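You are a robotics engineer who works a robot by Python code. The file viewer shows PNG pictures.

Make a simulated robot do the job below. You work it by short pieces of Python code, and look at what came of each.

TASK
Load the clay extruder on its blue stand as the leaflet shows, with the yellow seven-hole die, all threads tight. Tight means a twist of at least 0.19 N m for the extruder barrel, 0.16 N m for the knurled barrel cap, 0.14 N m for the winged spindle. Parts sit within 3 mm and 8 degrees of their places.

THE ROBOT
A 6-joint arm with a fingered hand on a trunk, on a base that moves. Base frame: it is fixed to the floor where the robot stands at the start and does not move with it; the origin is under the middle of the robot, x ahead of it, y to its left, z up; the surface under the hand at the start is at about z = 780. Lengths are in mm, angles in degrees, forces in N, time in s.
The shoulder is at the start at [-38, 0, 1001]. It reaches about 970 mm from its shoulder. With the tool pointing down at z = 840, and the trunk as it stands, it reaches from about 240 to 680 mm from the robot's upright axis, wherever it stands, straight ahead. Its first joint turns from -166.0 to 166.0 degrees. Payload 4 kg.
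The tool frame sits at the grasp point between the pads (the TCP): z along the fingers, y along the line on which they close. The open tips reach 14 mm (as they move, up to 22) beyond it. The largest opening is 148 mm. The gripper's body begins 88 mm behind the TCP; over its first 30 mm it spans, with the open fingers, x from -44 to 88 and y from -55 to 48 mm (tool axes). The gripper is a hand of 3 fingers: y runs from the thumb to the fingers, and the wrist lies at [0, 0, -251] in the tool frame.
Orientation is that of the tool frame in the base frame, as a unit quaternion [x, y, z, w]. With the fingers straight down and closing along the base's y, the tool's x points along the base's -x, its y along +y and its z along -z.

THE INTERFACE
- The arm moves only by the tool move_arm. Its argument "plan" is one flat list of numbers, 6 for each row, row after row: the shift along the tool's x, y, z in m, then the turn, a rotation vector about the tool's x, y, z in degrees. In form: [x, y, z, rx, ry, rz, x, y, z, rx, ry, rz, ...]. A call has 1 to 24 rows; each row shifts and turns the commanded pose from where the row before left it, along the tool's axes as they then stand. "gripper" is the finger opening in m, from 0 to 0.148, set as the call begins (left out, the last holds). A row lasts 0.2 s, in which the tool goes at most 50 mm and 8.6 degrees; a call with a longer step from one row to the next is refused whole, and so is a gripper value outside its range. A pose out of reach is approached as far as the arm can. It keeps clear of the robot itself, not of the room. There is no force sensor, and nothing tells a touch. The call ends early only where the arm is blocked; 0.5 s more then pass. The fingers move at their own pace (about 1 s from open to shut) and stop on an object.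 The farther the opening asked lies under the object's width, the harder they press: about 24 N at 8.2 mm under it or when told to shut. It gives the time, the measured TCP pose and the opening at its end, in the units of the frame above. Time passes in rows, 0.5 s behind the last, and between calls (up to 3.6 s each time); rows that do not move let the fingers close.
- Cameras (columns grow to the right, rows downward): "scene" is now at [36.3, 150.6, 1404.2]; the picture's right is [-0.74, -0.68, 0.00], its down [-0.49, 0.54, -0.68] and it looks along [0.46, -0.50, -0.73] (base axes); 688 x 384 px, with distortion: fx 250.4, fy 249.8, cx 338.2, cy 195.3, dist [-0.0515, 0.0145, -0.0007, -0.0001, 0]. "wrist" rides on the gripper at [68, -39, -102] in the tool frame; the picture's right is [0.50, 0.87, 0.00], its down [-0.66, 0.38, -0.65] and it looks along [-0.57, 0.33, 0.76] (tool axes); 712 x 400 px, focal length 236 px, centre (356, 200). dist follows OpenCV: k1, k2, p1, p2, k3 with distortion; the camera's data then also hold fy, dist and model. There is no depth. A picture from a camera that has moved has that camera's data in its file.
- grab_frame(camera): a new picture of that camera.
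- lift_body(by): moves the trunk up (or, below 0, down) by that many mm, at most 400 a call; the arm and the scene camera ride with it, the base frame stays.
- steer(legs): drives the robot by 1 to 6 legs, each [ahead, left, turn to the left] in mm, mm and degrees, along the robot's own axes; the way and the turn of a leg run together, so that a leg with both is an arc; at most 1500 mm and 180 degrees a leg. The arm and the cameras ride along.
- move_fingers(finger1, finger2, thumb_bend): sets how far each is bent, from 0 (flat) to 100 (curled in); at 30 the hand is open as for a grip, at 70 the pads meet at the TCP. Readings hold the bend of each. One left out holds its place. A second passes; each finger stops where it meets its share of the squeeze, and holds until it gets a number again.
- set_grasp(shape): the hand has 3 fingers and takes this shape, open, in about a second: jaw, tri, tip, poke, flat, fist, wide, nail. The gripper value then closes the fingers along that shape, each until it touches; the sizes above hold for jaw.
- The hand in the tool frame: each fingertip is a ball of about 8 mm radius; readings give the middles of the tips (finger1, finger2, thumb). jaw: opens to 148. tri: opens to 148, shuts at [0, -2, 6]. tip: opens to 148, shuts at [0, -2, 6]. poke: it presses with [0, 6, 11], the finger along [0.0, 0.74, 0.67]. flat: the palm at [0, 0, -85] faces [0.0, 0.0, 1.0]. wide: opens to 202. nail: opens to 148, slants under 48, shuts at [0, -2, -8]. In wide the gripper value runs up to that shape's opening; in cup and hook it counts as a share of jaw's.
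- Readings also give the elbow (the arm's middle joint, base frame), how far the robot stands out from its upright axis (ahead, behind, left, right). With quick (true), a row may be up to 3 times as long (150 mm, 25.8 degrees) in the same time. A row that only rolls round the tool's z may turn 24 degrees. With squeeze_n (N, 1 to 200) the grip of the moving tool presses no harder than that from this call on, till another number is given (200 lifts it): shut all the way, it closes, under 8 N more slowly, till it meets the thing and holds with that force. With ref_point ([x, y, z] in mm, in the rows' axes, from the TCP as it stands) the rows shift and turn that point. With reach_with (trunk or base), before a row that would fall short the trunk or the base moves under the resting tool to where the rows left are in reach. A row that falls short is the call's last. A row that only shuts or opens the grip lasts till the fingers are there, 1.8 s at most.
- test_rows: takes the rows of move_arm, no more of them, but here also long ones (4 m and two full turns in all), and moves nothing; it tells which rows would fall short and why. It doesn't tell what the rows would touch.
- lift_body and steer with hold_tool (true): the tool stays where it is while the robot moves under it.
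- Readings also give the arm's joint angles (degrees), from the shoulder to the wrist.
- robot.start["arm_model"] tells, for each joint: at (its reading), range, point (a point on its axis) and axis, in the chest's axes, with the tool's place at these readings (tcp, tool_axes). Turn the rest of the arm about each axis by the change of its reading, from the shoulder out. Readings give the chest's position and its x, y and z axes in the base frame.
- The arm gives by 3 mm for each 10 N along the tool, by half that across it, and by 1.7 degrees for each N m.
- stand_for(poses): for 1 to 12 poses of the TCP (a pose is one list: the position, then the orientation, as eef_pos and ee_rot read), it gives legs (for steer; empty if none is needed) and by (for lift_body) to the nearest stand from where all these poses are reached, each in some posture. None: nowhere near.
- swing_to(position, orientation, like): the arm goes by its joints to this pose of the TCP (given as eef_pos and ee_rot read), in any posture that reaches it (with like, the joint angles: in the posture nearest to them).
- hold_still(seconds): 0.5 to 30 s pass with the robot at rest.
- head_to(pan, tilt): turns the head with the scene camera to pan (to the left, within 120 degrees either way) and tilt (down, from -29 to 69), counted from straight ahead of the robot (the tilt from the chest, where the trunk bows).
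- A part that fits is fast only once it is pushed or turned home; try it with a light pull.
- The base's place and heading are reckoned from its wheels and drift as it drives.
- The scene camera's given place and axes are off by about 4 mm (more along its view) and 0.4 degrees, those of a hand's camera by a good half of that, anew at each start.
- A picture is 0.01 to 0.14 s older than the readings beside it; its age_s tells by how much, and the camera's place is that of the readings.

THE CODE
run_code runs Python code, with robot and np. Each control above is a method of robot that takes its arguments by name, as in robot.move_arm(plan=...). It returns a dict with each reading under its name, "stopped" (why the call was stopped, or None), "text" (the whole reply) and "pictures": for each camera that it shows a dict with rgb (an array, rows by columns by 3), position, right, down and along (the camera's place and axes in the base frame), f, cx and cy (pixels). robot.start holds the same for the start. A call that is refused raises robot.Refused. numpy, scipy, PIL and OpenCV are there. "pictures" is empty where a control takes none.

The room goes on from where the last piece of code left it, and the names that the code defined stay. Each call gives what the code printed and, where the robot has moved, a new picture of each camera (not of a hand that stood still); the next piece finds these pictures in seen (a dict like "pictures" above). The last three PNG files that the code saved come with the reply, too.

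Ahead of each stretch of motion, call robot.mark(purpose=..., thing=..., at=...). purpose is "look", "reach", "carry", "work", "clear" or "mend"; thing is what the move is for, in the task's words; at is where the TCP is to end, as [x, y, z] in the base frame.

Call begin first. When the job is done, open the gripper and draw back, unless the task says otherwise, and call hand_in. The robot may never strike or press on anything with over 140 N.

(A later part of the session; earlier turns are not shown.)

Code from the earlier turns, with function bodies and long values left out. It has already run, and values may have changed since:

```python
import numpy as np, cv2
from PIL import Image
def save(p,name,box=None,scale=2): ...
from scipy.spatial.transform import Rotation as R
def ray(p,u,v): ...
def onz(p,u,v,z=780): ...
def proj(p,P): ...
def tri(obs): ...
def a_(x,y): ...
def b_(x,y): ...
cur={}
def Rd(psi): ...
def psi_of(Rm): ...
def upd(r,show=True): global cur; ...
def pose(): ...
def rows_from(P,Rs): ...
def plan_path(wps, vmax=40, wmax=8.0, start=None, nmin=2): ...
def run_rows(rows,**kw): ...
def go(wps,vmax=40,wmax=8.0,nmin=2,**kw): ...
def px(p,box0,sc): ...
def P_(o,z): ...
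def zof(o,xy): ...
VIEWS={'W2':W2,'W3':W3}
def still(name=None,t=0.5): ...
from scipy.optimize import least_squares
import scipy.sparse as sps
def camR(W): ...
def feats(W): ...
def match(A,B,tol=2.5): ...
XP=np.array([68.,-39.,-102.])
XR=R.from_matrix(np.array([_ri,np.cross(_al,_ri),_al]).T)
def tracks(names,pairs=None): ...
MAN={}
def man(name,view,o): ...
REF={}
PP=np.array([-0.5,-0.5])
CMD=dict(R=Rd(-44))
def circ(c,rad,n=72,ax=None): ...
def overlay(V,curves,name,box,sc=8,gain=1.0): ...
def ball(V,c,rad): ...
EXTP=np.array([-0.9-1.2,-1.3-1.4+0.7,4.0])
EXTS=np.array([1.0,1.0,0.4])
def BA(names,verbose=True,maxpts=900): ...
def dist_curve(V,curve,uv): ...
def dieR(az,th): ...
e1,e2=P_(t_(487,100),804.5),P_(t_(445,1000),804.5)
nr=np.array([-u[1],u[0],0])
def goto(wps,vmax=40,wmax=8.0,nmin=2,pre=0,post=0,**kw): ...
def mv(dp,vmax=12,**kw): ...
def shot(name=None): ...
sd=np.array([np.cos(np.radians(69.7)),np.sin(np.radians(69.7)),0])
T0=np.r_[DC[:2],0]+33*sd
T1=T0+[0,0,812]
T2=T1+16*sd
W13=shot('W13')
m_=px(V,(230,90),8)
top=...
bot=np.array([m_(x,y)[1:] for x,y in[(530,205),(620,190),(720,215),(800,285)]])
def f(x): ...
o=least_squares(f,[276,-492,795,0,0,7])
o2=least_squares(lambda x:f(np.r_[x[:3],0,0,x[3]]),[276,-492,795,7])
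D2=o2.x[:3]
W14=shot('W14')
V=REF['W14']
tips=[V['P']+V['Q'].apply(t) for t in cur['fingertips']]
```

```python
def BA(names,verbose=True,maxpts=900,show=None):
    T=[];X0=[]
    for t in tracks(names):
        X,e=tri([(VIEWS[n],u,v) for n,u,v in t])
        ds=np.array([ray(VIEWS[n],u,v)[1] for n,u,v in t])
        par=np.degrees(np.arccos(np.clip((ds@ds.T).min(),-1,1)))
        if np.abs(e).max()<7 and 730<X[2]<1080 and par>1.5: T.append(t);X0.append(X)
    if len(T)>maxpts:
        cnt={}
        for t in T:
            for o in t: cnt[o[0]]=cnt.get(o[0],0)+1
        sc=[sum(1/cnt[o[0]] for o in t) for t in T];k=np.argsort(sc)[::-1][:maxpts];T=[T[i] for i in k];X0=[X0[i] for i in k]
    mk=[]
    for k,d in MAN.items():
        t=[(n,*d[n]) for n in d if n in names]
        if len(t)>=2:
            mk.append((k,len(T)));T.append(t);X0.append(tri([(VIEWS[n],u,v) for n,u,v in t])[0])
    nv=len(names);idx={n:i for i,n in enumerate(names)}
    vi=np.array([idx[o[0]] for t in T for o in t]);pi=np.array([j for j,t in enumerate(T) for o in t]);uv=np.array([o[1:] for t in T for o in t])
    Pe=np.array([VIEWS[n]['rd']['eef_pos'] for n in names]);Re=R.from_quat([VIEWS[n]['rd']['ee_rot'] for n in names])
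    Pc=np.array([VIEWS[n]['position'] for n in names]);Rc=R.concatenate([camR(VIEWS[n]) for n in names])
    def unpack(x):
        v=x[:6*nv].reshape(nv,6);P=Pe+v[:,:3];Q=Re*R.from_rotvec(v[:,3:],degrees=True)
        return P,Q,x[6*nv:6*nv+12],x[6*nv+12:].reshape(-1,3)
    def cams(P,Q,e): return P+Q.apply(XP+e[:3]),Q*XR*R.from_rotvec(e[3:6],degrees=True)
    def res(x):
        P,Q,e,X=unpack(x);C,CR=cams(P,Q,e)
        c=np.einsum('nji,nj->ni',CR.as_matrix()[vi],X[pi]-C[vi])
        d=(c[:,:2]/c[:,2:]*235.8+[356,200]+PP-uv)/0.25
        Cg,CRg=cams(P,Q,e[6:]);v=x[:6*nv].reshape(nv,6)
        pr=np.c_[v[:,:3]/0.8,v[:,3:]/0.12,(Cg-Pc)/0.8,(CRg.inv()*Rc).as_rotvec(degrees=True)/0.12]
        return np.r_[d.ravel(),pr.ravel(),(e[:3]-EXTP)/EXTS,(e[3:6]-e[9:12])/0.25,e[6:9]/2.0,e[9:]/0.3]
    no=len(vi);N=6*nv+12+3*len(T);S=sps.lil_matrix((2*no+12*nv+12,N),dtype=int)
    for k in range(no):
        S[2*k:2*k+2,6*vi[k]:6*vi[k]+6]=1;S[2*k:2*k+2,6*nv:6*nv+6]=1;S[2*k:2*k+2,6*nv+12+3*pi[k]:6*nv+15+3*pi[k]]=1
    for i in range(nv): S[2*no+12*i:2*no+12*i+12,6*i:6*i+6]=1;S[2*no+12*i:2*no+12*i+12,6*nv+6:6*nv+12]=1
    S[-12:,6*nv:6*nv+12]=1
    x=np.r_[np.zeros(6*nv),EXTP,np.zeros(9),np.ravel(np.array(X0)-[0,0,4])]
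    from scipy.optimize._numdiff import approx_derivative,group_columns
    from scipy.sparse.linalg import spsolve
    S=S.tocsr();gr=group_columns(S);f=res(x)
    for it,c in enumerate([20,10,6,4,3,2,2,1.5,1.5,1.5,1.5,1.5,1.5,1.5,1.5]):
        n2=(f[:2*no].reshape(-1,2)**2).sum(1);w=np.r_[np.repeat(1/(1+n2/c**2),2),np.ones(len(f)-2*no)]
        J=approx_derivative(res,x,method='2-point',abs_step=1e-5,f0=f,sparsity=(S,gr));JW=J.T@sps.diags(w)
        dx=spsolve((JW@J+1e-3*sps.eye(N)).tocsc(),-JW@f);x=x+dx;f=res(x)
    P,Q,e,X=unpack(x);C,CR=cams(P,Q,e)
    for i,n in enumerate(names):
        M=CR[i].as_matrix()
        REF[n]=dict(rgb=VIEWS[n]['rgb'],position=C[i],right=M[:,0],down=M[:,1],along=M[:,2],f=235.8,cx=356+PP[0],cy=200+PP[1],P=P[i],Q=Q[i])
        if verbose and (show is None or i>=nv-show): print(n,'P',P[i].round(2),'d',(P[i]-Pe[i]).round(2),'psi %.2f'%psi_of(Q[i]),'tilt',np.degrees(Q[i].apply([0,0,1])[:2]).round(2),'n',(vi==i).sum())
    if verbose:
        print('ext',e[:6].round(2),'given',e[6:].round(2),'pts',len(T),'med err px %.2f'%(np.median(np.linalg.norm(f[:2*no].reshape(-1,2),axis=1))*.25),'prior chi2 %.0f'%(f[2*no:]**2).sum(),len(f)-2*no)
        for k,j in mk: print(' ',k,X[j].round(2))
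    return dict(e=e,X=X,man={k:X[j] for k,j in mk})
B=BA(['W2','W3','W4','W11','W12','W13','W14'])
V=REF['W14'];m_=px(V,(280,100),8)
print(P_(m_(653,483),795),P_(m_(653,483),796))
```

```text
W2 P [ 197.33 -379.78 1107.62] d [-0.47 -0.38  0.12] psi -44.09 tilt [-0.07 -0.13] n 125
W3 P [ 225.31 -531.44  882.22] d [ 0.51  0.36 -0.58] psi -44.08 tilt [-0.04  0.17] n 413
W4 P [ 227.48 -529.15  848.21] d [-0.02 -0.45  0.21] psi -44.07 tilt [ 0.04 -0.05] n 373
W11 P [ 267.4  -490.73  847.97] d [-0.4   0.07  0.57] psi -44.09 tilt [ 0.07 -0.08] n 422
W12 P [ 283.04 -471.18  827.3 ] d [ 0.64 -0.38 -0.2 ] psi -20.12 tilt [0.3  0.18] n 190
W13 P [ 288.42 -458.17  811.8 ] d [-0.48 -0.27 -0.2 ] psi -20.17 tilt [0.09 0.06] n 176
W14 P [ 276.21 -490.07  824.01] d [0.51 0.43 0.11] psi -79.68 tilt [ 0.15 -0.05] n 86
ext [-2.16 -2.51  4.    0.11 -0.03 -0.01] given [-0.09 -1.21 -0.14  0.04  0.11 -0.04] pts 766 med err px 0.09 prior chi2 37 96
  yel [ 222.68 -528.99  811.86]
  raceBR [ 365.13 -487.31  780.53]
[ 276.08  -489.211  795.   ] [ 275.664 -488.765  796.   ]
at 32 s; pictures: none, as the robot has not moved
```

```python
CMD['P']=REF['W14']['P'].copy()
robot.mark(purpose="mend",thing="yellow seven-hole die",at=[275.9,-489,796.8])
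r=goto([([275.9,-489.0,796.8],None)],vmax=7)
W15=shot('W15')
B=BA(['W2','W4','W11','W12','W13','W14','W15'],show=2)
V=REF['W15'];D2=np.array([275.9,-489,795.3])
tips=[V['P']+V['Q'].apply(t) for t in cur['fingertips']]
overlay(V,[circ(D2,13.7),circ(D2-[0,0,8],13.7)]+[ball(V,t,8) for t in tips],'b.png',(280,110,440,250),8,1.4)
```

```text
t 33.6 pos [276.4, -487.8, 796.0] psi -79.70 zax [0.0041, 0.0018, -1.0] gap 39.7 j [16.1, 36.1, 0.0, 80.7, 4.2, 52.3, -72.8] stop None # 0
   tips [[24.1, 13.4, 6.3], [-24.1, 14.2, 5.3], [-0.1, -28.6, 6.4]] bend [59.0, 60.0, 59.0]
   cmd [ 275.9 -489.   796.8]
W14 P [ 276.23 -489.87  823.83] d [ 0.53  0.63 -0.07] psi -79.79 tilt [ 0.17 -0.  ] n 209
W15 P [ 276.41 -488.21  796.82] d [ 0.01 -0.41  0.82] psi -79.65 tilt [0.23 0.06] n 166
ext [-2.18 -2.91  4.    0.07 -0.1   0.01] given [-0.26 -1.22 -0.29  0.03  0.07 -0.04] pts 655 med err px 0.09 prior chi2 29 96
  yel [ 222.25 -529.25  812.19]
  raceBR [ 364.9  -487.9   780.18]
at 34 s; pictures: scene, wrist, b.png
```

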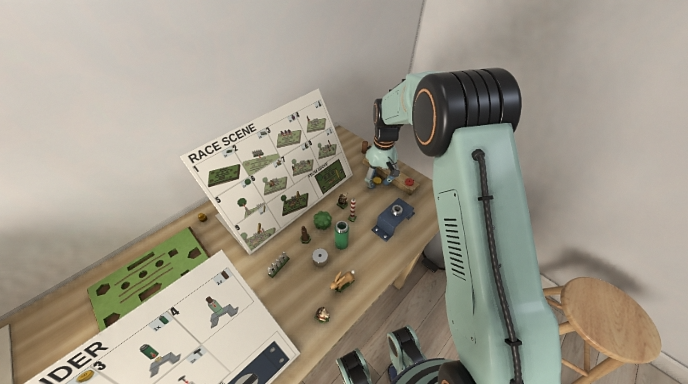

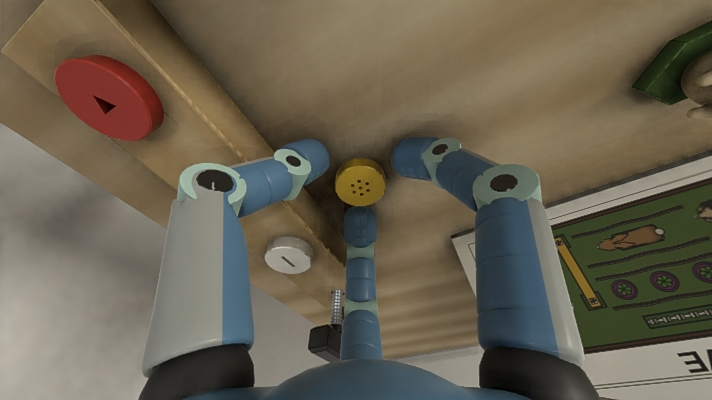

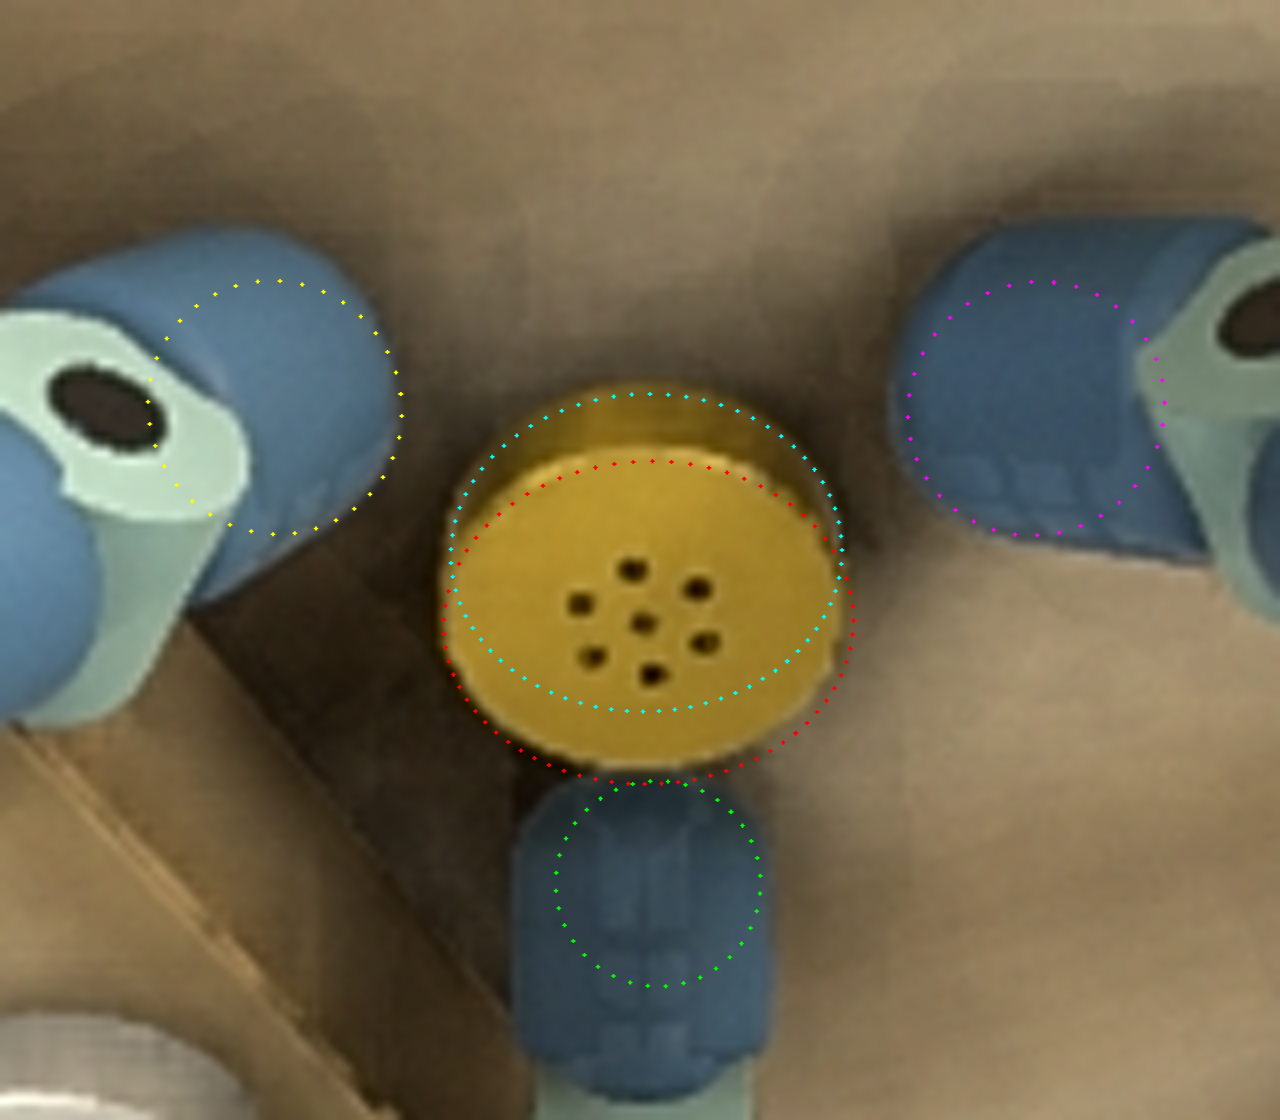

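```python
EXTP=np.array([-2.1,-2.1,4.0]);EXTS=np.array([0.3,0.25,0.3])
man('die2','W14',px(W14,(280,100),8)(653,483));man('die2','W15',px(W15,(280,110),8)(644,623))
B=BA(['W2','W4','W11','W12','W13','W14','W15'],show=2)
V=REF['W15'];m_=px(V,(280,110),8)
top=np.array([m_(x,y)[1:] for x,y in[(645,446),(530,470),(460,535),(440,605),(470,690),(550,752),(640,768),(740,748),(815,690),(845,605),(820,530),(750,470)]])
def fitcirc(V,uv,rad,c0):
    o=least_squares(lambda x:dist_curve(V,circ(x,rad,144),uv),c0);return o.x,np.abs(o.fun).max()
c,_=fitcirc(V,top,13.7,D2);print(c,_,V['Q'].inv().apply(c-V['P']),V['Q'].inv().apply(B['man']['die2']-V['P']))
```

```text
W14 P [ 276.06 -489.74  823.84] d [ 0.36  0.76 -0.06] psi -79.77 tilt [ 0.17 -0.  ] n 210
W15 P [ 276.23 -488.09  796.83] d [-0.17 -0.29  0.83] psi -79.63 tilt [0.24 0.06] n 167
ext [-2.12 -2.23  4.    0.08 -0.14  0.01] given [-0.25 -1.1  -0.29  0.04  0.06 -0.04] pts 656 med err px 0.09 prior chi2 30 96
  yel [ 222.49 -528.83  812.32]
  raceBR [ 365.15 -487.6   780.21]
  die2 [ 277.52 -490.51  791.41]
[ 275.931 -488.914  793.713] 0.36732597314472715 [-0.759 -0.453  3.115] [-2.61   0.809  5.427]
at 34 s; pictures: none, as the robot has not moved
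```

```python
CMD['P']=REF['W15']['P'].copy()
r=goto([([276.0,-488.8,795.8],None)],vmax=4)
r=run_rows([[0]*6],gripper=0.0,squeeze_n=7)
W16=still('W16')
save(W16,'a.png',(280,110,440,250),6)
```

```text
t 34.1 pos [276.5, -488.3, 796.3] psi -79.70 zax [0.0054, 0.0033, -1.0] gap 39.7 j [16.1, 36.1, 0.0, 80.8, 4.2, 52.2, -72.8] stop None # 0
   tips [[24.1, 13.4, 6.3], [-24.1, 14.2, 5.3], [-0.1, -28.6, 6.4]] bend [59.0, 60.0, 59.0]
   cmd [ 276.  -488.8  795.8]
t 35.5 pos [276.5, -488.2, 796.3] psi -79.70 zax [0.0054, 0.0033, -1.0] gap 24.6 j [16.1, 36.1, 0.0, 80.8, 4.2, 52.2, -72.8] stop None # 0
   tips [[16.0, 9.8, 5.8], [-16.9, 10.7, 6.2], [-0.1, -18.7, 5.3]] bend [64.0, 64.0, 63.0]
t 36.0 pos [276.5, -488.3, 796.3] psi -79.70 zax [0.0054, 0.0033, -1.0] gap 24.6 j [16.1, 36.1, 0.0, 80.8, 4.2, 52.2, -72.8] stop None # 0
   tips [[16.0, 9.8, 5.8], [-16.9, 10.7, 6.2], [-0.1, -18.7, 5.3]] bend [64.0, 64.0, 63.0]
   cam [ 224.5 -429.   898. ] [0.762 0.648 0.003] [ 0.427 -0.498 -0.755]
at 36 s; pictures: scene, wrist, a.png
```

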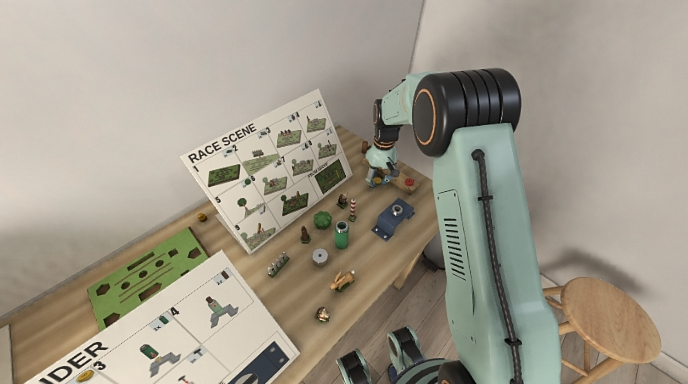

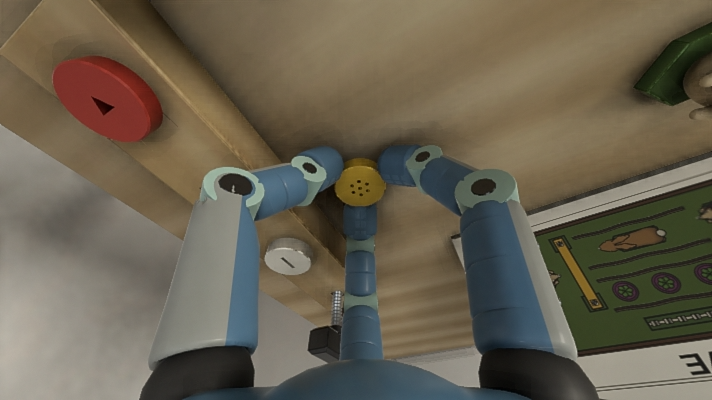

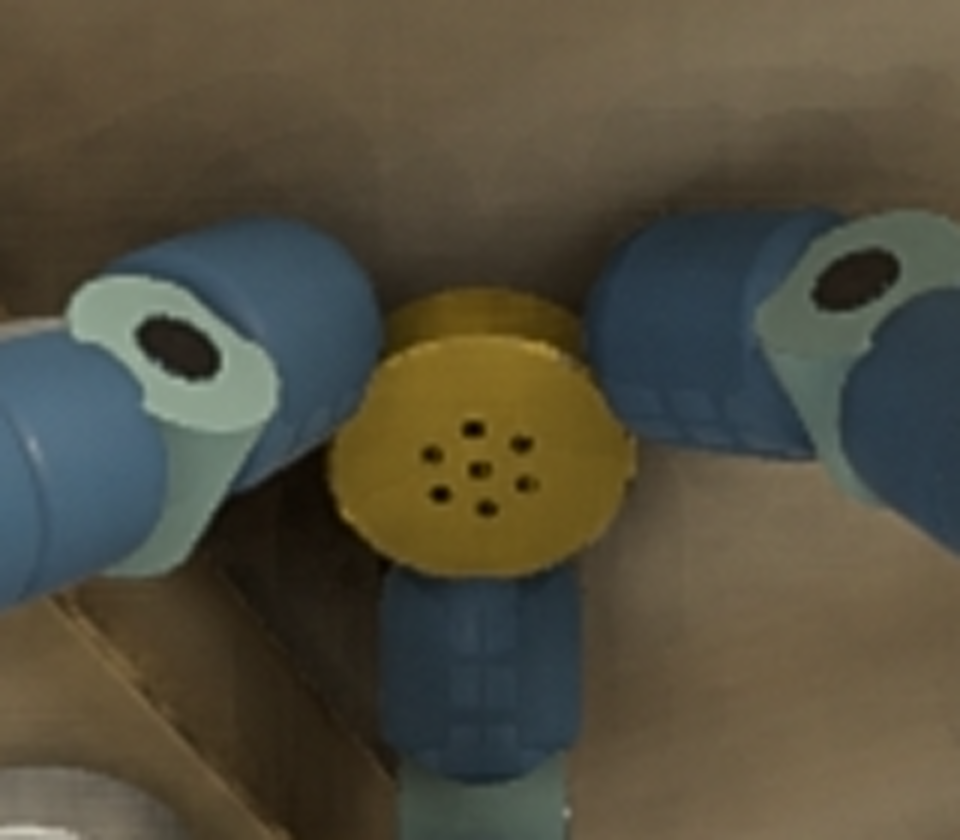

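```python
robot.mark(purpose="carry",thing="yellow seven-hole die",at=[276,-488.8,804])
r=mv([0,0,8],vmax=4)
W17=shot('W17')
W17b=still('W17b',0.5)
def side(Ws,name,box,sc,gain=1.3):
    ims=[cv2.resize(np.clip(W['rgb'][box[1]:box[3],box[0]:box[2]]*gain,0,255).astype(np.uint8),None,fx=sc,fy=sc,interpolation=cv2.INTER_CUBIC) for W in Ws]
    Image.fromarray(np.hstack(ims)).save(name)
side([W16,W17,W17b],'a.png',(325,145,395,225),7)
```

```text
t 36.8 pos [274.2, -487.5, 803.6] psi -79.70 zax [0.0054, 0.0033, -1.0] gap 24.6 j [16.2, 35.4, 0.0, 80.7, 4.2, 53.0, -72.9] stop None # 0
   tips [[16.0, 9.8, 5.8], [-16.9, 10.7, 6.2], [-0.1, -18.7, 5.3]] bend [64.0, 64.0, 63.0]
   cmd [ 276.  -488.8  803.8]
t 37.3 pos [274.3, -487.5, 803.4] psi -79.70 zax [0.0054, 0.0033, -1.0] gap 24.6 j [16.2, 35.5, 0.0, 80.7, 4.2, 53.0, -72.9] stop None # 0
   tips [[16.0, 9.8, 5.8], [-16.9, 10.7, 6.2], [-0.1, -18.7, 5.3]] bend [64.0, 64.0, 63.0]
   cam [ 224.2 -429.9  904.9] [0.762 0.648 0.004] [ 0.427 -0.498 -0.755]
at 37 s; pictures: scene, wrist, a.png
```

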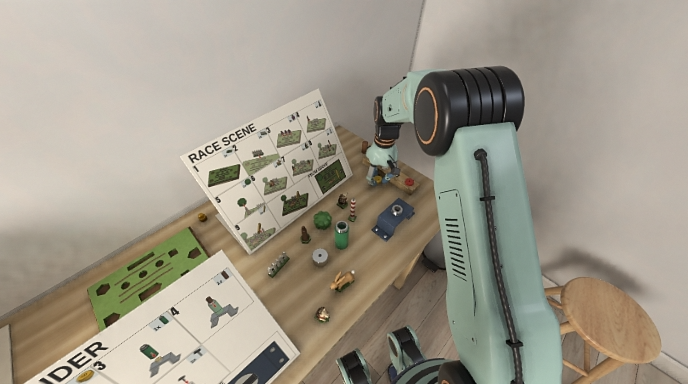

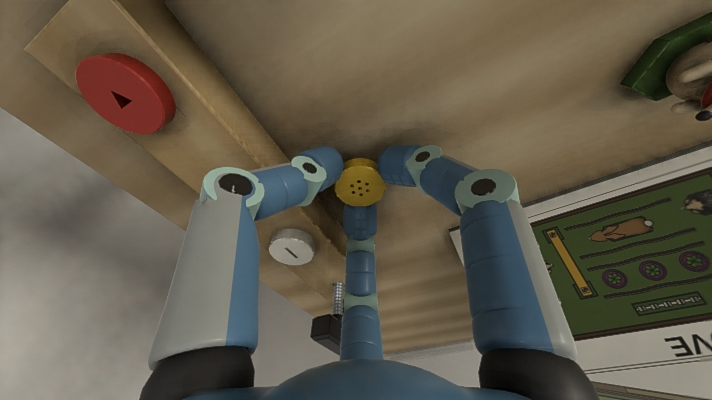

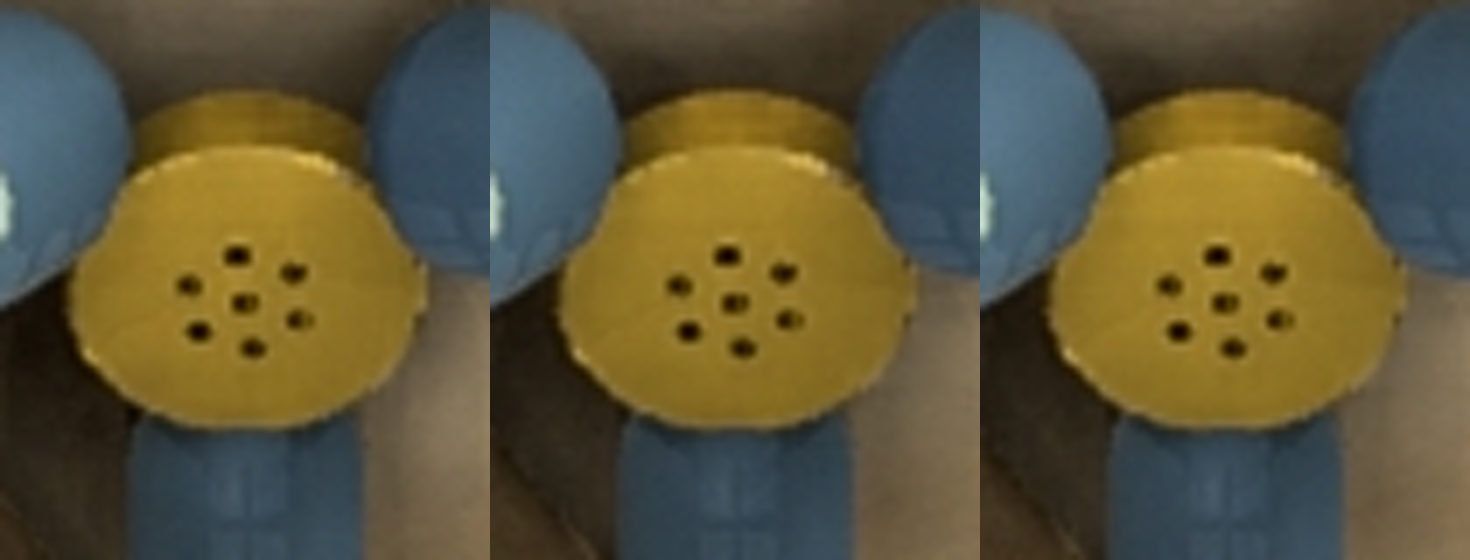

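```python
V=REF['W15'];m_=px(V,(280,110),8)
hs=np.array([P_(m_(x,y),794) for x,y in[(633,570),(698,588),(705,642),(653,674),(593,657),(581,604)]])
an=np.degrees(np.arctan2(*(hs-hs.mean(0))[:,1::-1].T))%60;print(an)
V2=REF['W2']
print('ring',[P_((V2,)+b_(712,265)[1:],z) for z in (840,845)])
c1,c2=P_((V2,)+b_(528,341)[1:],831),P_((V2,)+b_(853,392)[1:],831);print(c1,c2,np.degrees(np.arctan2(*(c2-c1)[1::-1])))
psi_d=-79.7+((39-an.mean()+30)%60-30)
while psi_d<-70: psi_d+=60
print(psi_d)
robot.mark(purpose="carry",thing="yellow seven-hole die",at=[181,-356,900])
r=goto([([268,-477,865],-78),([181,-356,900],psi_d)],vmax=28)
W18=shot('W18')
save(W18,'a.png',(270,70,450,230),7)
```

```text
[20.108 19.896 18.945 19.085 20.693 19.203]
ring [array([ 181.377, -357.073,  840.   ]), array([ 180.558, -357.164,  845.   ])]
[ 188.254 -411.116  831.   ] [ 223.888 -323.579  831.   ] 67.85010856970442
-60.3550402179499
t 39.7 pos [179.1, -356.4, 900.4] psi -60.26 zax [0.0052, -0.003, -1.0] gap 24.6 j [19.5, 6.4, 0.0, 113.6, 5.2, 49.3, -96.3] stop None # 0
   tips [[16.0, 9.8, 5.8], [-16.9, 10.7, 6.2], [-0.1, -18.7, 5.3]] bend [64.0, 64.0, 63.0]
   cmd [ 181. -356.  900.]
at 40 s; pictures: scene, wrist, a.png
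```

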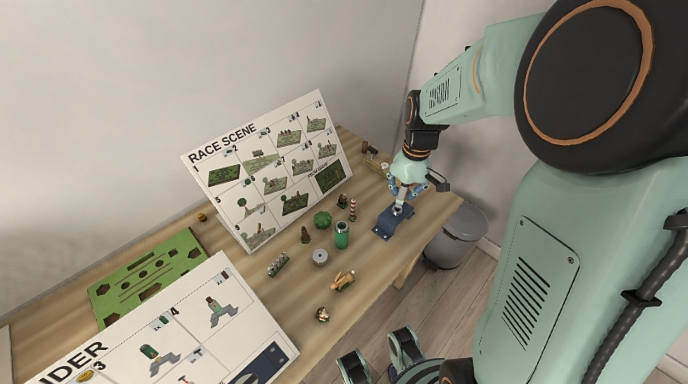

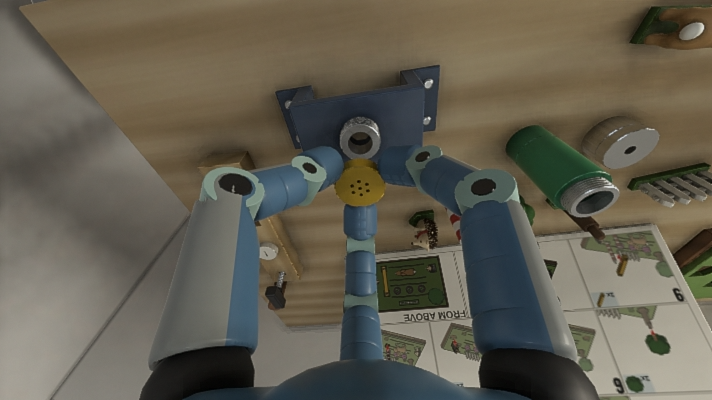

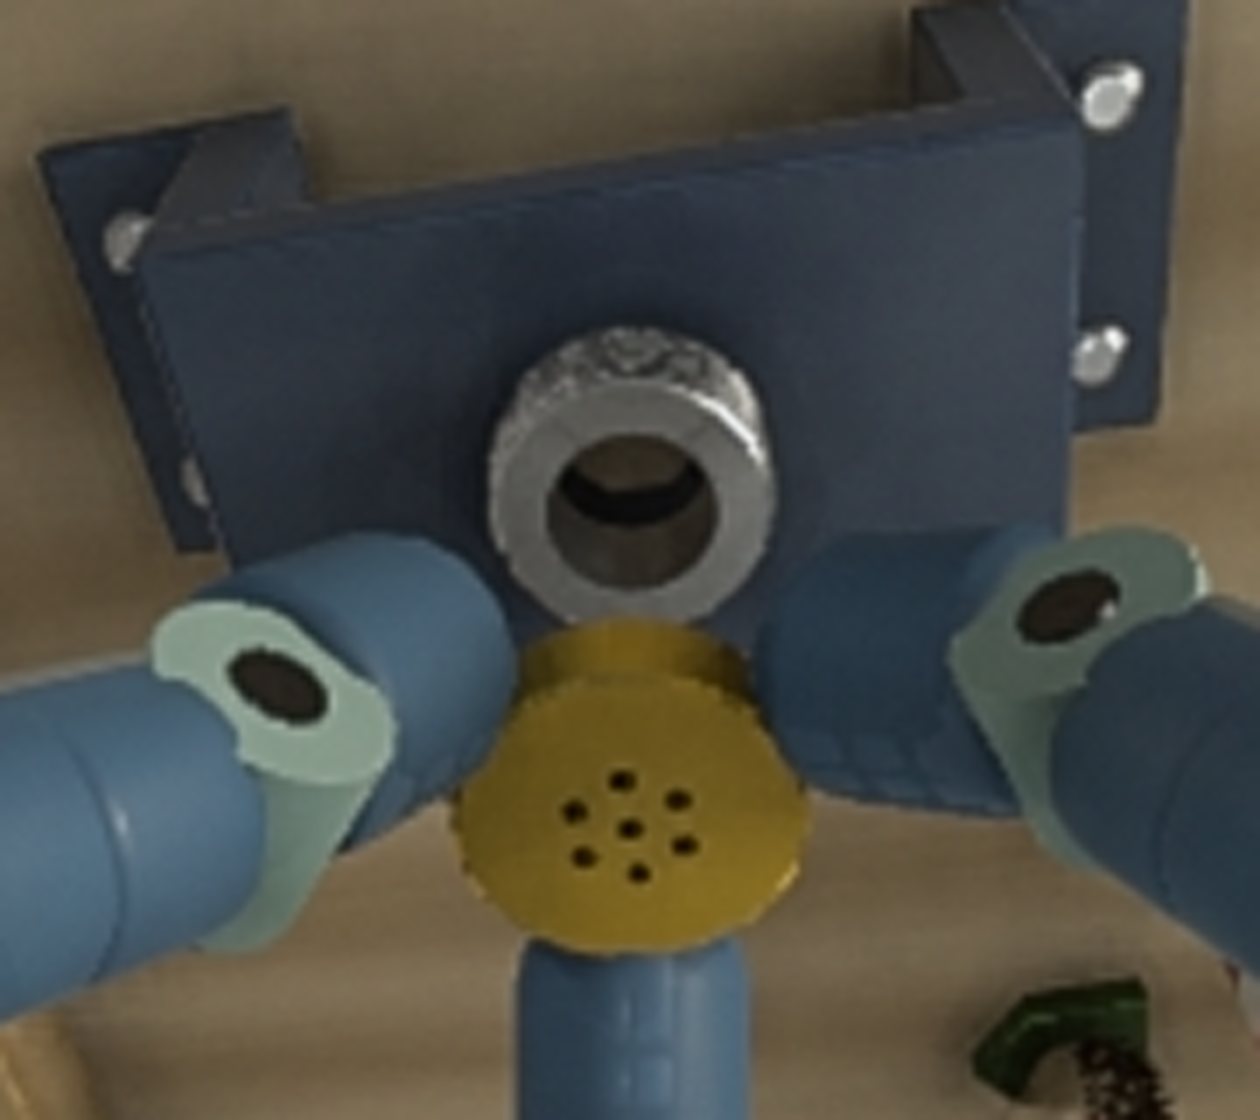

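```python
from scipy.ndimage import map_coordinates, gaussian_filter
def edges(V,c,rad,arc=(0,360),n=48,search=2.0,sign=0,ax=None,minq=4):
    # arc in picture angles (deg, 0=right, 90=down) about the projected centre
    P3=circ(c,rad,n,ax)[:-1];q=proj(V,P3);q2=proj(V,circ(c,rad*1.02,n,ax)[:-1]);c2=proj(V,c)[0]
    tg=np.roll(q,-1,0)-np.roll(q,1,0);nm=np.c_[tg[:,1],-tg[:,0]];nm/=np.linalg.norm(nm,axis=1,keepdims=True)
    nm*=np.sign(((q2-q)*nm).sum(1))[:,None]
    an=np.degrees(np.arctan2(*(q-c2)[:,::-1].T))%360
    arcs=arc if isinstance(arc,list) else [arc]
    ok=np.any([((an-a)%360)<=(b-a) for a,b in arcs],0)
    im=V['rgb'].astype(float);ss=np.arange(-search-1,search+1.01,0.1);out=[]
    for i in np.where(ok)[0]:
        t=np.array([-nm[i,1],nm[i,0]])
        pr=np.mean([np.stack([map_coordinates(im[...,k],(q[i]+o*t+ss[:,None]*nm[i])[:,::-1].T,order=1,mode='nearest') for k in range(3)],1) for o in(-.7,0,.7)],0)
        pr=gaussian_filter(pr,(4,0),mode='nearest');g=np.gradient(pr,0.1,axis=0)
        m=np.linalg.norm(g,axis=1) if sign==0 else sign*g.sum(1)/1.73
        m=m[10:-10];k=np.argmax(m)
        if 0<k<len(m)-1 and m[k]>minq: out.append(q[i]+ss[10+k]*nm[i])
    return np.array(out).reshape(-1,2)
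def fitmulti(specs,c0,r0,fixr=False,fixz=False,it=3,search=2.5,ax=None):
    x=np.r_[c0,r0].astype(float)
    for k in range(it):
        E=[(V,edges(V,x[:3],x[3],arc,search=search if k==0 else 1.3,sign=sg,ax=ax)) for V,arc,sg in specs]
        def f(y): return np.r_[np.concatenate([dist_curve(V,circ(y[:3],y[3],180,ax),e) for V,e in E if len(e)]),100*(y[3]-r0)*fixr,100*(y[2]-c0[2])*fixz]
        o=least_squares(f,x,loss='soft_l1',f_scale=0.25);x=o.x
    print('  fit',x.round(2),'n',[len(e) for V,e in E],'rms %.2f'%np.sqrt(np.mean(o.fun**2)))
    return x
n_=px(W18,(270,70),7)
man('scr1','W18',n_(1105,100));man('scr1','W2',b_(913,202));man('scr2','W18',n_(1097,360));man('scr2','W2',b_(883,322))
man('footA','W18',n_(38,153));man('footA','W2',b_(478,76))
B=BA(['W2','W3','W4','W11','W12','W14','W15','W18'],show=2)
V=REF['W18'];V2=REF['W2']
c0=tri([(V,)+n_(632,512)[1:],(V2,)+b_(712,265)[1:]])[0];print(c0)
xi=fitmulti([(V,(0,360),1),(V2,(0,360),1)],c0,8.5)
xo=fitmulti([(V,[(150,200),(0,50)],-1),(V2,(20,160),-1)],xi[:3],14)
xd=fitmulti([(V,[(10,170)],0)],V['P']+V['Q'].apply([-.7,-.4,2.5]),13.7,fixr=True)
print('die in tool',V['Q'].inv().apply(xd[:3]-V['P']), V['Q'].inv().apply(P_((V,)+n_(630,829)[1:],xd[2])-V['P']))
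overlay(V,[circ(xi[:3],xi[3]),circ(xi[:3],xo[3]),circ(xi[:3]-[0,0,12],xo[3]),circ(xd[:3],13.7)],'a.png',(315,100,405,215),10,1.3)
```

```text
W15 P [ 276.26 -488.17  796.92] d [-0.14 -0.37  0.92] psi -79.62 tilt [0.27 0.04] n 173
W18 P [ 178.99 -356.09  900.01] d [-0.11  0.31 -0.39] psi -60.31 tilt [ 0.22 -0.1 ] n 260
ext [-2.15 -2.23  4.    0.06 -0.13  0.12] given [-0.17 -1.   -0.38  0.06  0.08 -0.03] pts 906 med err px 0.09 prior chi2 35 108
  yel [ 222.71 -529.16  811.92]
  raceBR [ 365.12 -487.85  780.81]
  die2 [ 277.35 -490.34  792.02]
  scr1 [ 189.12 -295.95  786.22]
  scr2 [ 218.22 -307.7   788.1 ]
  footA [ 129.55 -411.29  782.35]
[ 181.139 -357.298  842.923]
  fit [ 181.64 -357.57  842.41    8.76] n [48, 48] rms 0.19
  fit [ 181.14 -357.44  842.05   14.65] n [14, 19] rms 0.14
  fit [ 178.61 -356.62  898.04   13.7 ] n [21] rms 0.28
die in tool [-0.255 -0.599  1.966] [-0.828 -0.538  1.968]
at 40 s; pictures: a.png
```

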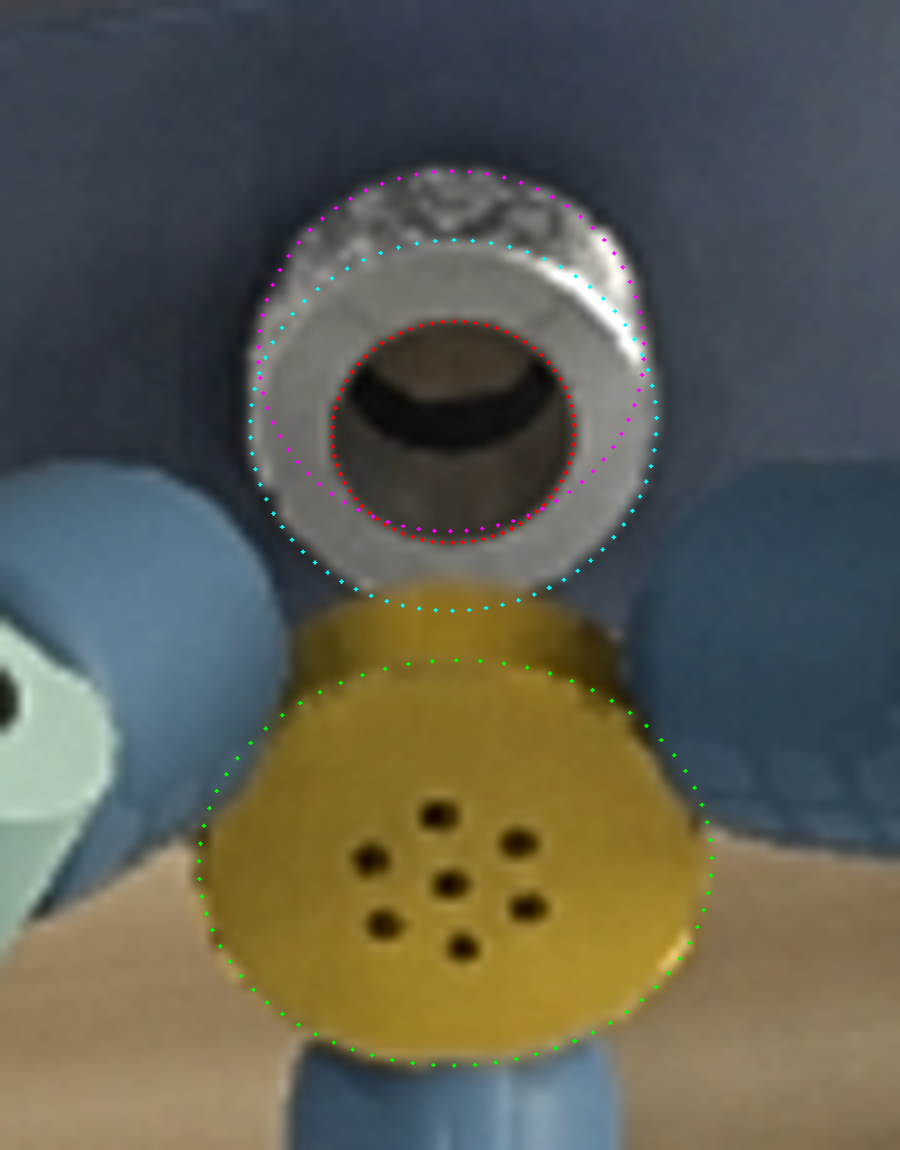

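```python
RING=np.array([181.4,-357.5,842.3])
CMD['P']=REF['W18']['P'].copy()
robot.mark(purpose="carry",thing="yellow seven-hole die",at=[181.4,-356.6,853.3])
r=goto([([181.4,-356.6,864],None)],vmax=10)
W19=shot('W19')
B=BA(['W2','W3','W4','W11','W14','W18','W19'],show=2)
V=REF['W19']
xi=fitmulti([(REF['W18'],(0,360),1),(REF['W2'],(0,360),1)],RING,8.75)
dt=np.array([-0.8,-0.5,2.3]);dw=V['P']+V['Q'].apply(dt);print('die-ring',dw-xi[:3])
overlay(V,[circ(xi[:3],xi[3]),circ(xi[:3],14.7),circ(xi[:3]-[0,0,12],14.7),circ(dw,13.7)],'a.png',(315,110,405,215),10,1.3)
```

```text
t 40.9 pos [182.6, -356.3, 863.6] psi -60.16 zax [0.002, 0.0035, -1.0] gap 24.6 j [18.7, 10.2, 0.0, 115.2, 5.4, 44.1, -96.0] stop None # 0
   tips [[16.0, 9.8, 5.8], [-16.9, 10.7, 6.2], [-0.1, -18.7, 5.3]] bend [64.0, 64.0, 63.0]
   cmd [ 181.4 -356.6  864. ]
W18 P [ 179.09 -356.17  900.06] d [-0.01  0.23 -0.34] psi -60.25 tilt [ 0.23 -0.09] n 339
W19 P [ 182.6  -356.28  863.22] d [ 0.    0.02 -0.38] psi -60.31 tilt [0.08 0.12] n 316
ext [-2.12 -2.11  4.    0.02 -0.16  0.08] given [ 0.21 -0.99 -0.22  0.06  0.09 -0.02] pts 905 med err px 0.09 prior chi2 33 96
  yel [ 223.2  -529.38  811.95]
  raceBR [ 365.71 -487.89  780.92]
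  scr1 [ 189.27 -296.13  786.41]
  scr2 [ 218.4  -307.82  788.25]
  footA [ 129.88 -411.47  782.63]
  fit [ 181.84 -357.66  842.66    8.76] n [48, 48] rms 0.19
die-ring [ 0.731  0.446 18.255]
at 41 s; pictures: scene, wrist, a.png
```

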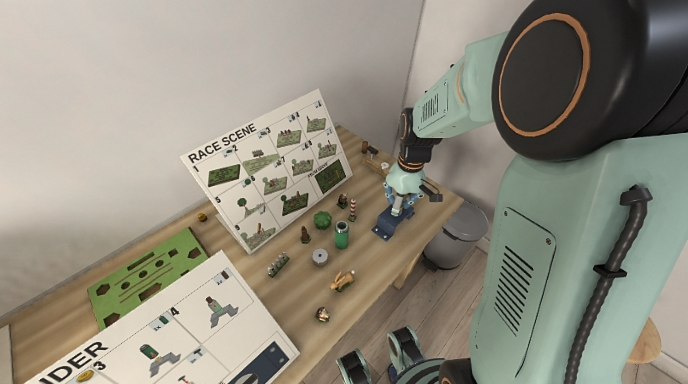

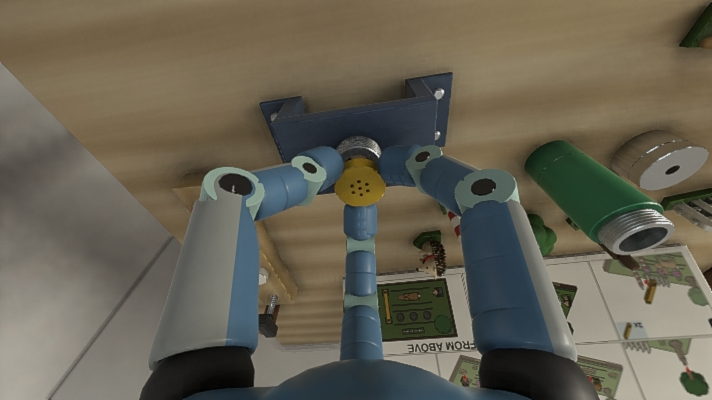

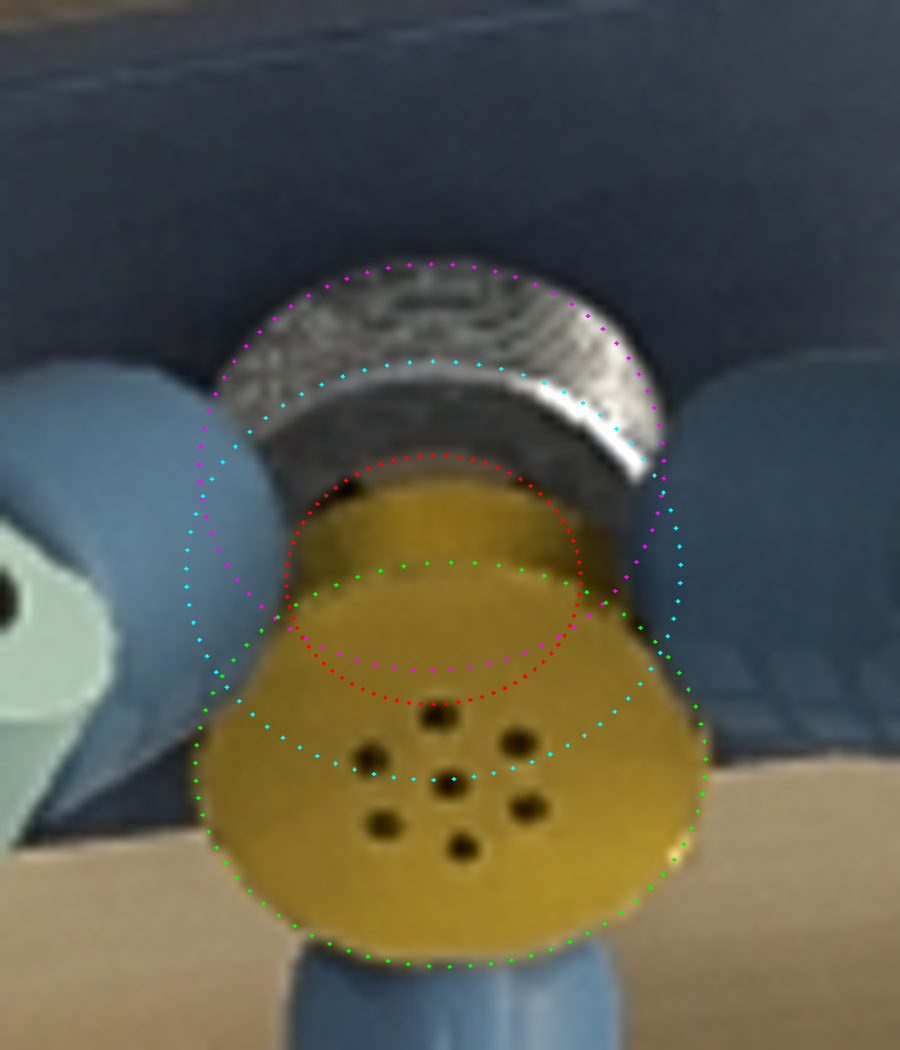

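```python
CMD['P']=REF['W19']['P'].copy()
p=CMD['P']+[-0.7,-0.4,0]
r=goto([(p+[0,0,-2.5],None),(p+[0,0,-9.8],None)],vmax=2.8)
W20=shot('W20')
B=BA(['W2','W4','W11','W18','W19','W20'],show=2)
side([W19,W20],'a.png',(320,125,400,220),8)
```

```text
t 42.1 pos [181.4, -355.6, 855.4] psi -60.16 zax [0.0037, 0.0025, -1.0] gap 25.0 j [18.6, 11.1, 0.0, 115.7, 5.5, 42.7, -96.1] stop None # 0
   tips [[17.4, 8.7, 5.7], [-17.2, 9.7, 4.9], [0.4, -19.9, 5.9]] bend [64.0, 64.0, 63.0]
   cmd [ 181.9  -356.68  853.42]
W19 P [ 182.51 -356.05  863.31] d [-0.09  0.25 -0.29] psi -60.26 tilt [0.09 0.12] n 464
W20 P [ 182.21 -356.24  854.32] d [ 0.81 -0.64 -1.08] psi -60.24 tilt [0.09 0.09] n 501
ext [-2.14 -2.07  4.    0.11 -0.11  0.05] given [-0.   -1.21  0.15  0.06  0.06  0.01] pts 905 med err px 0.08 prior chi2 29 84
  yel [ 222.83 -528.54  812.43]
  raceBR [ 365.5  -487.09  780.4 ]
  scr1 [ 188.88 -295.58  786.7 ]
  scr2 [ 218.08 -307.18  788.39]
  footA [ 129.69 -410.88  782.91]
at 42 s; pictures: scene, wrist, a.png
```

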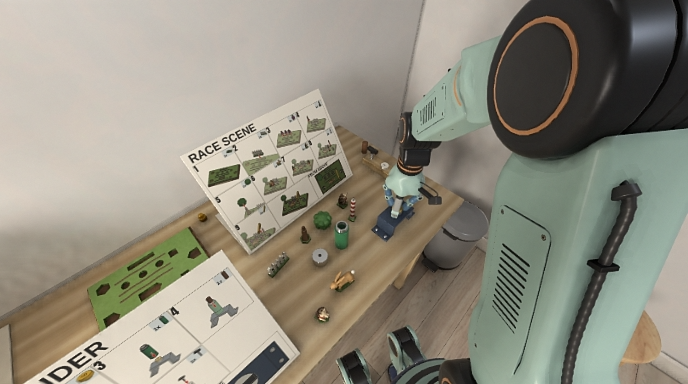

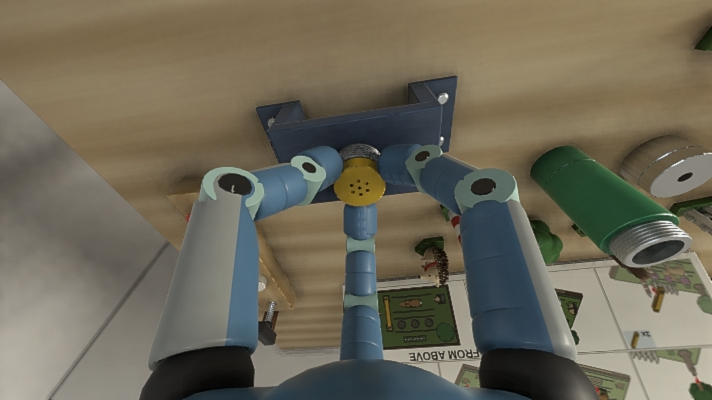

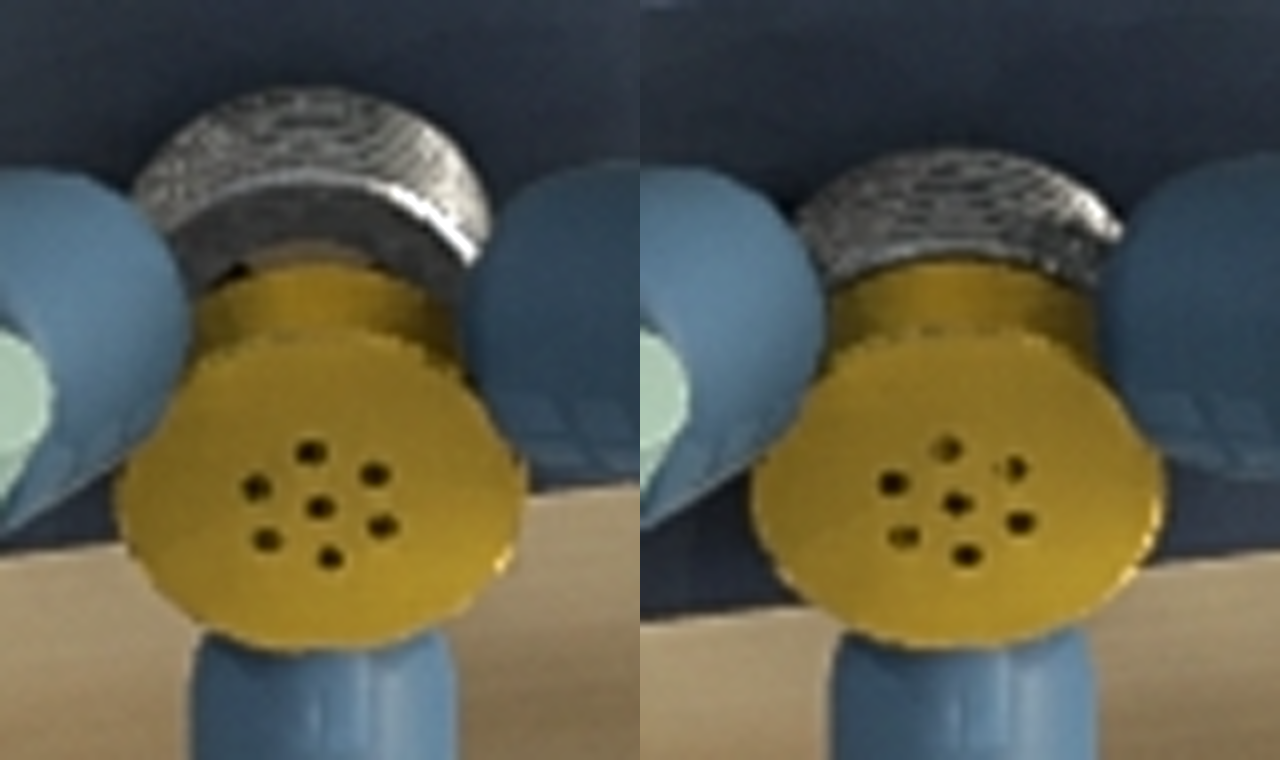

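```python
robot.mark(purpose="clear",thing="yellow seven-hole die",at=[182,-356.5,854])
r=run_rows([[0]*6],gripper=0.040)
W21=shot('W21')
B=BA(['W2','W4','W11','W18','W19','W21'],show=2)
V=REF['W21']
xi=fitmulti([(REF['W18'],(0,360),1),(REF['W2'],(0,360),1)],RING,8.75)
xd=fitmulti([(V,[(10,170),(200,340)],0)],xi[:3]+[0,0,8],13.7,fixr=True)
overlay(V,[circ(xi[:3],14.7),circ(xi[:3]-[0,0,12],14.7),circ(xi[:3]+[0,0,7.7],13.7)],'a.png',(315,125,405,220),10,1.3)
save(W21,'b.png',(315,125,405,220),10)
```

```text
t 43.1 pos [183.2, -356.8, 854.9] psi -60.16 zax [0.0037, 0.0025, -1.0] gap 40.4 j [18.6, 11.1, 0.0, 115.6, 5.6, 42.7, -96.1] stop None # 0
   tips [[24.7, 14.1, 6.4], [-24.1, 13.8, 6.2], [0.4, -27.8, 5.9]] bend [59.0, 59.0, 59.0]
W19 P [ 182.64 -356.24  863.34] d [ 0.04  0.06 -0.26] psi -60.27 tilt [0.08 0.12] n 527
W21 P [ 183.08 -356.46  854.06] d [-0.12  0.34 -0.84] psi -60.24 tilt [0.1 0.1] n 433
ext [-2.14 -2.08  4.    0.09 -0.18  0.03] given [ 0.26 -1.27  0.1   0.06  0.06  0.01] pts 905 med err px 0.08 prior chi2 28 84
  yel [ 222.94 -528.94  812.6 ]
  raceBR [ 365.62 -487.62  780.46]
  scr1 [ 189.23 -295.98  786.09]
  scr2 [ 218.4  -307.65  787.94]
  footA [ 129.84 -411.47  782.59]
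  fit [ 181.87 -357.59  842.53    8.76] n [48, 48] rms 0.19
  fit [ 180.95 -356.76  852.44   13.7 ] n [30] rms 0.38
at 43 s; pictures: scene, wrist, a.png, b.png
```

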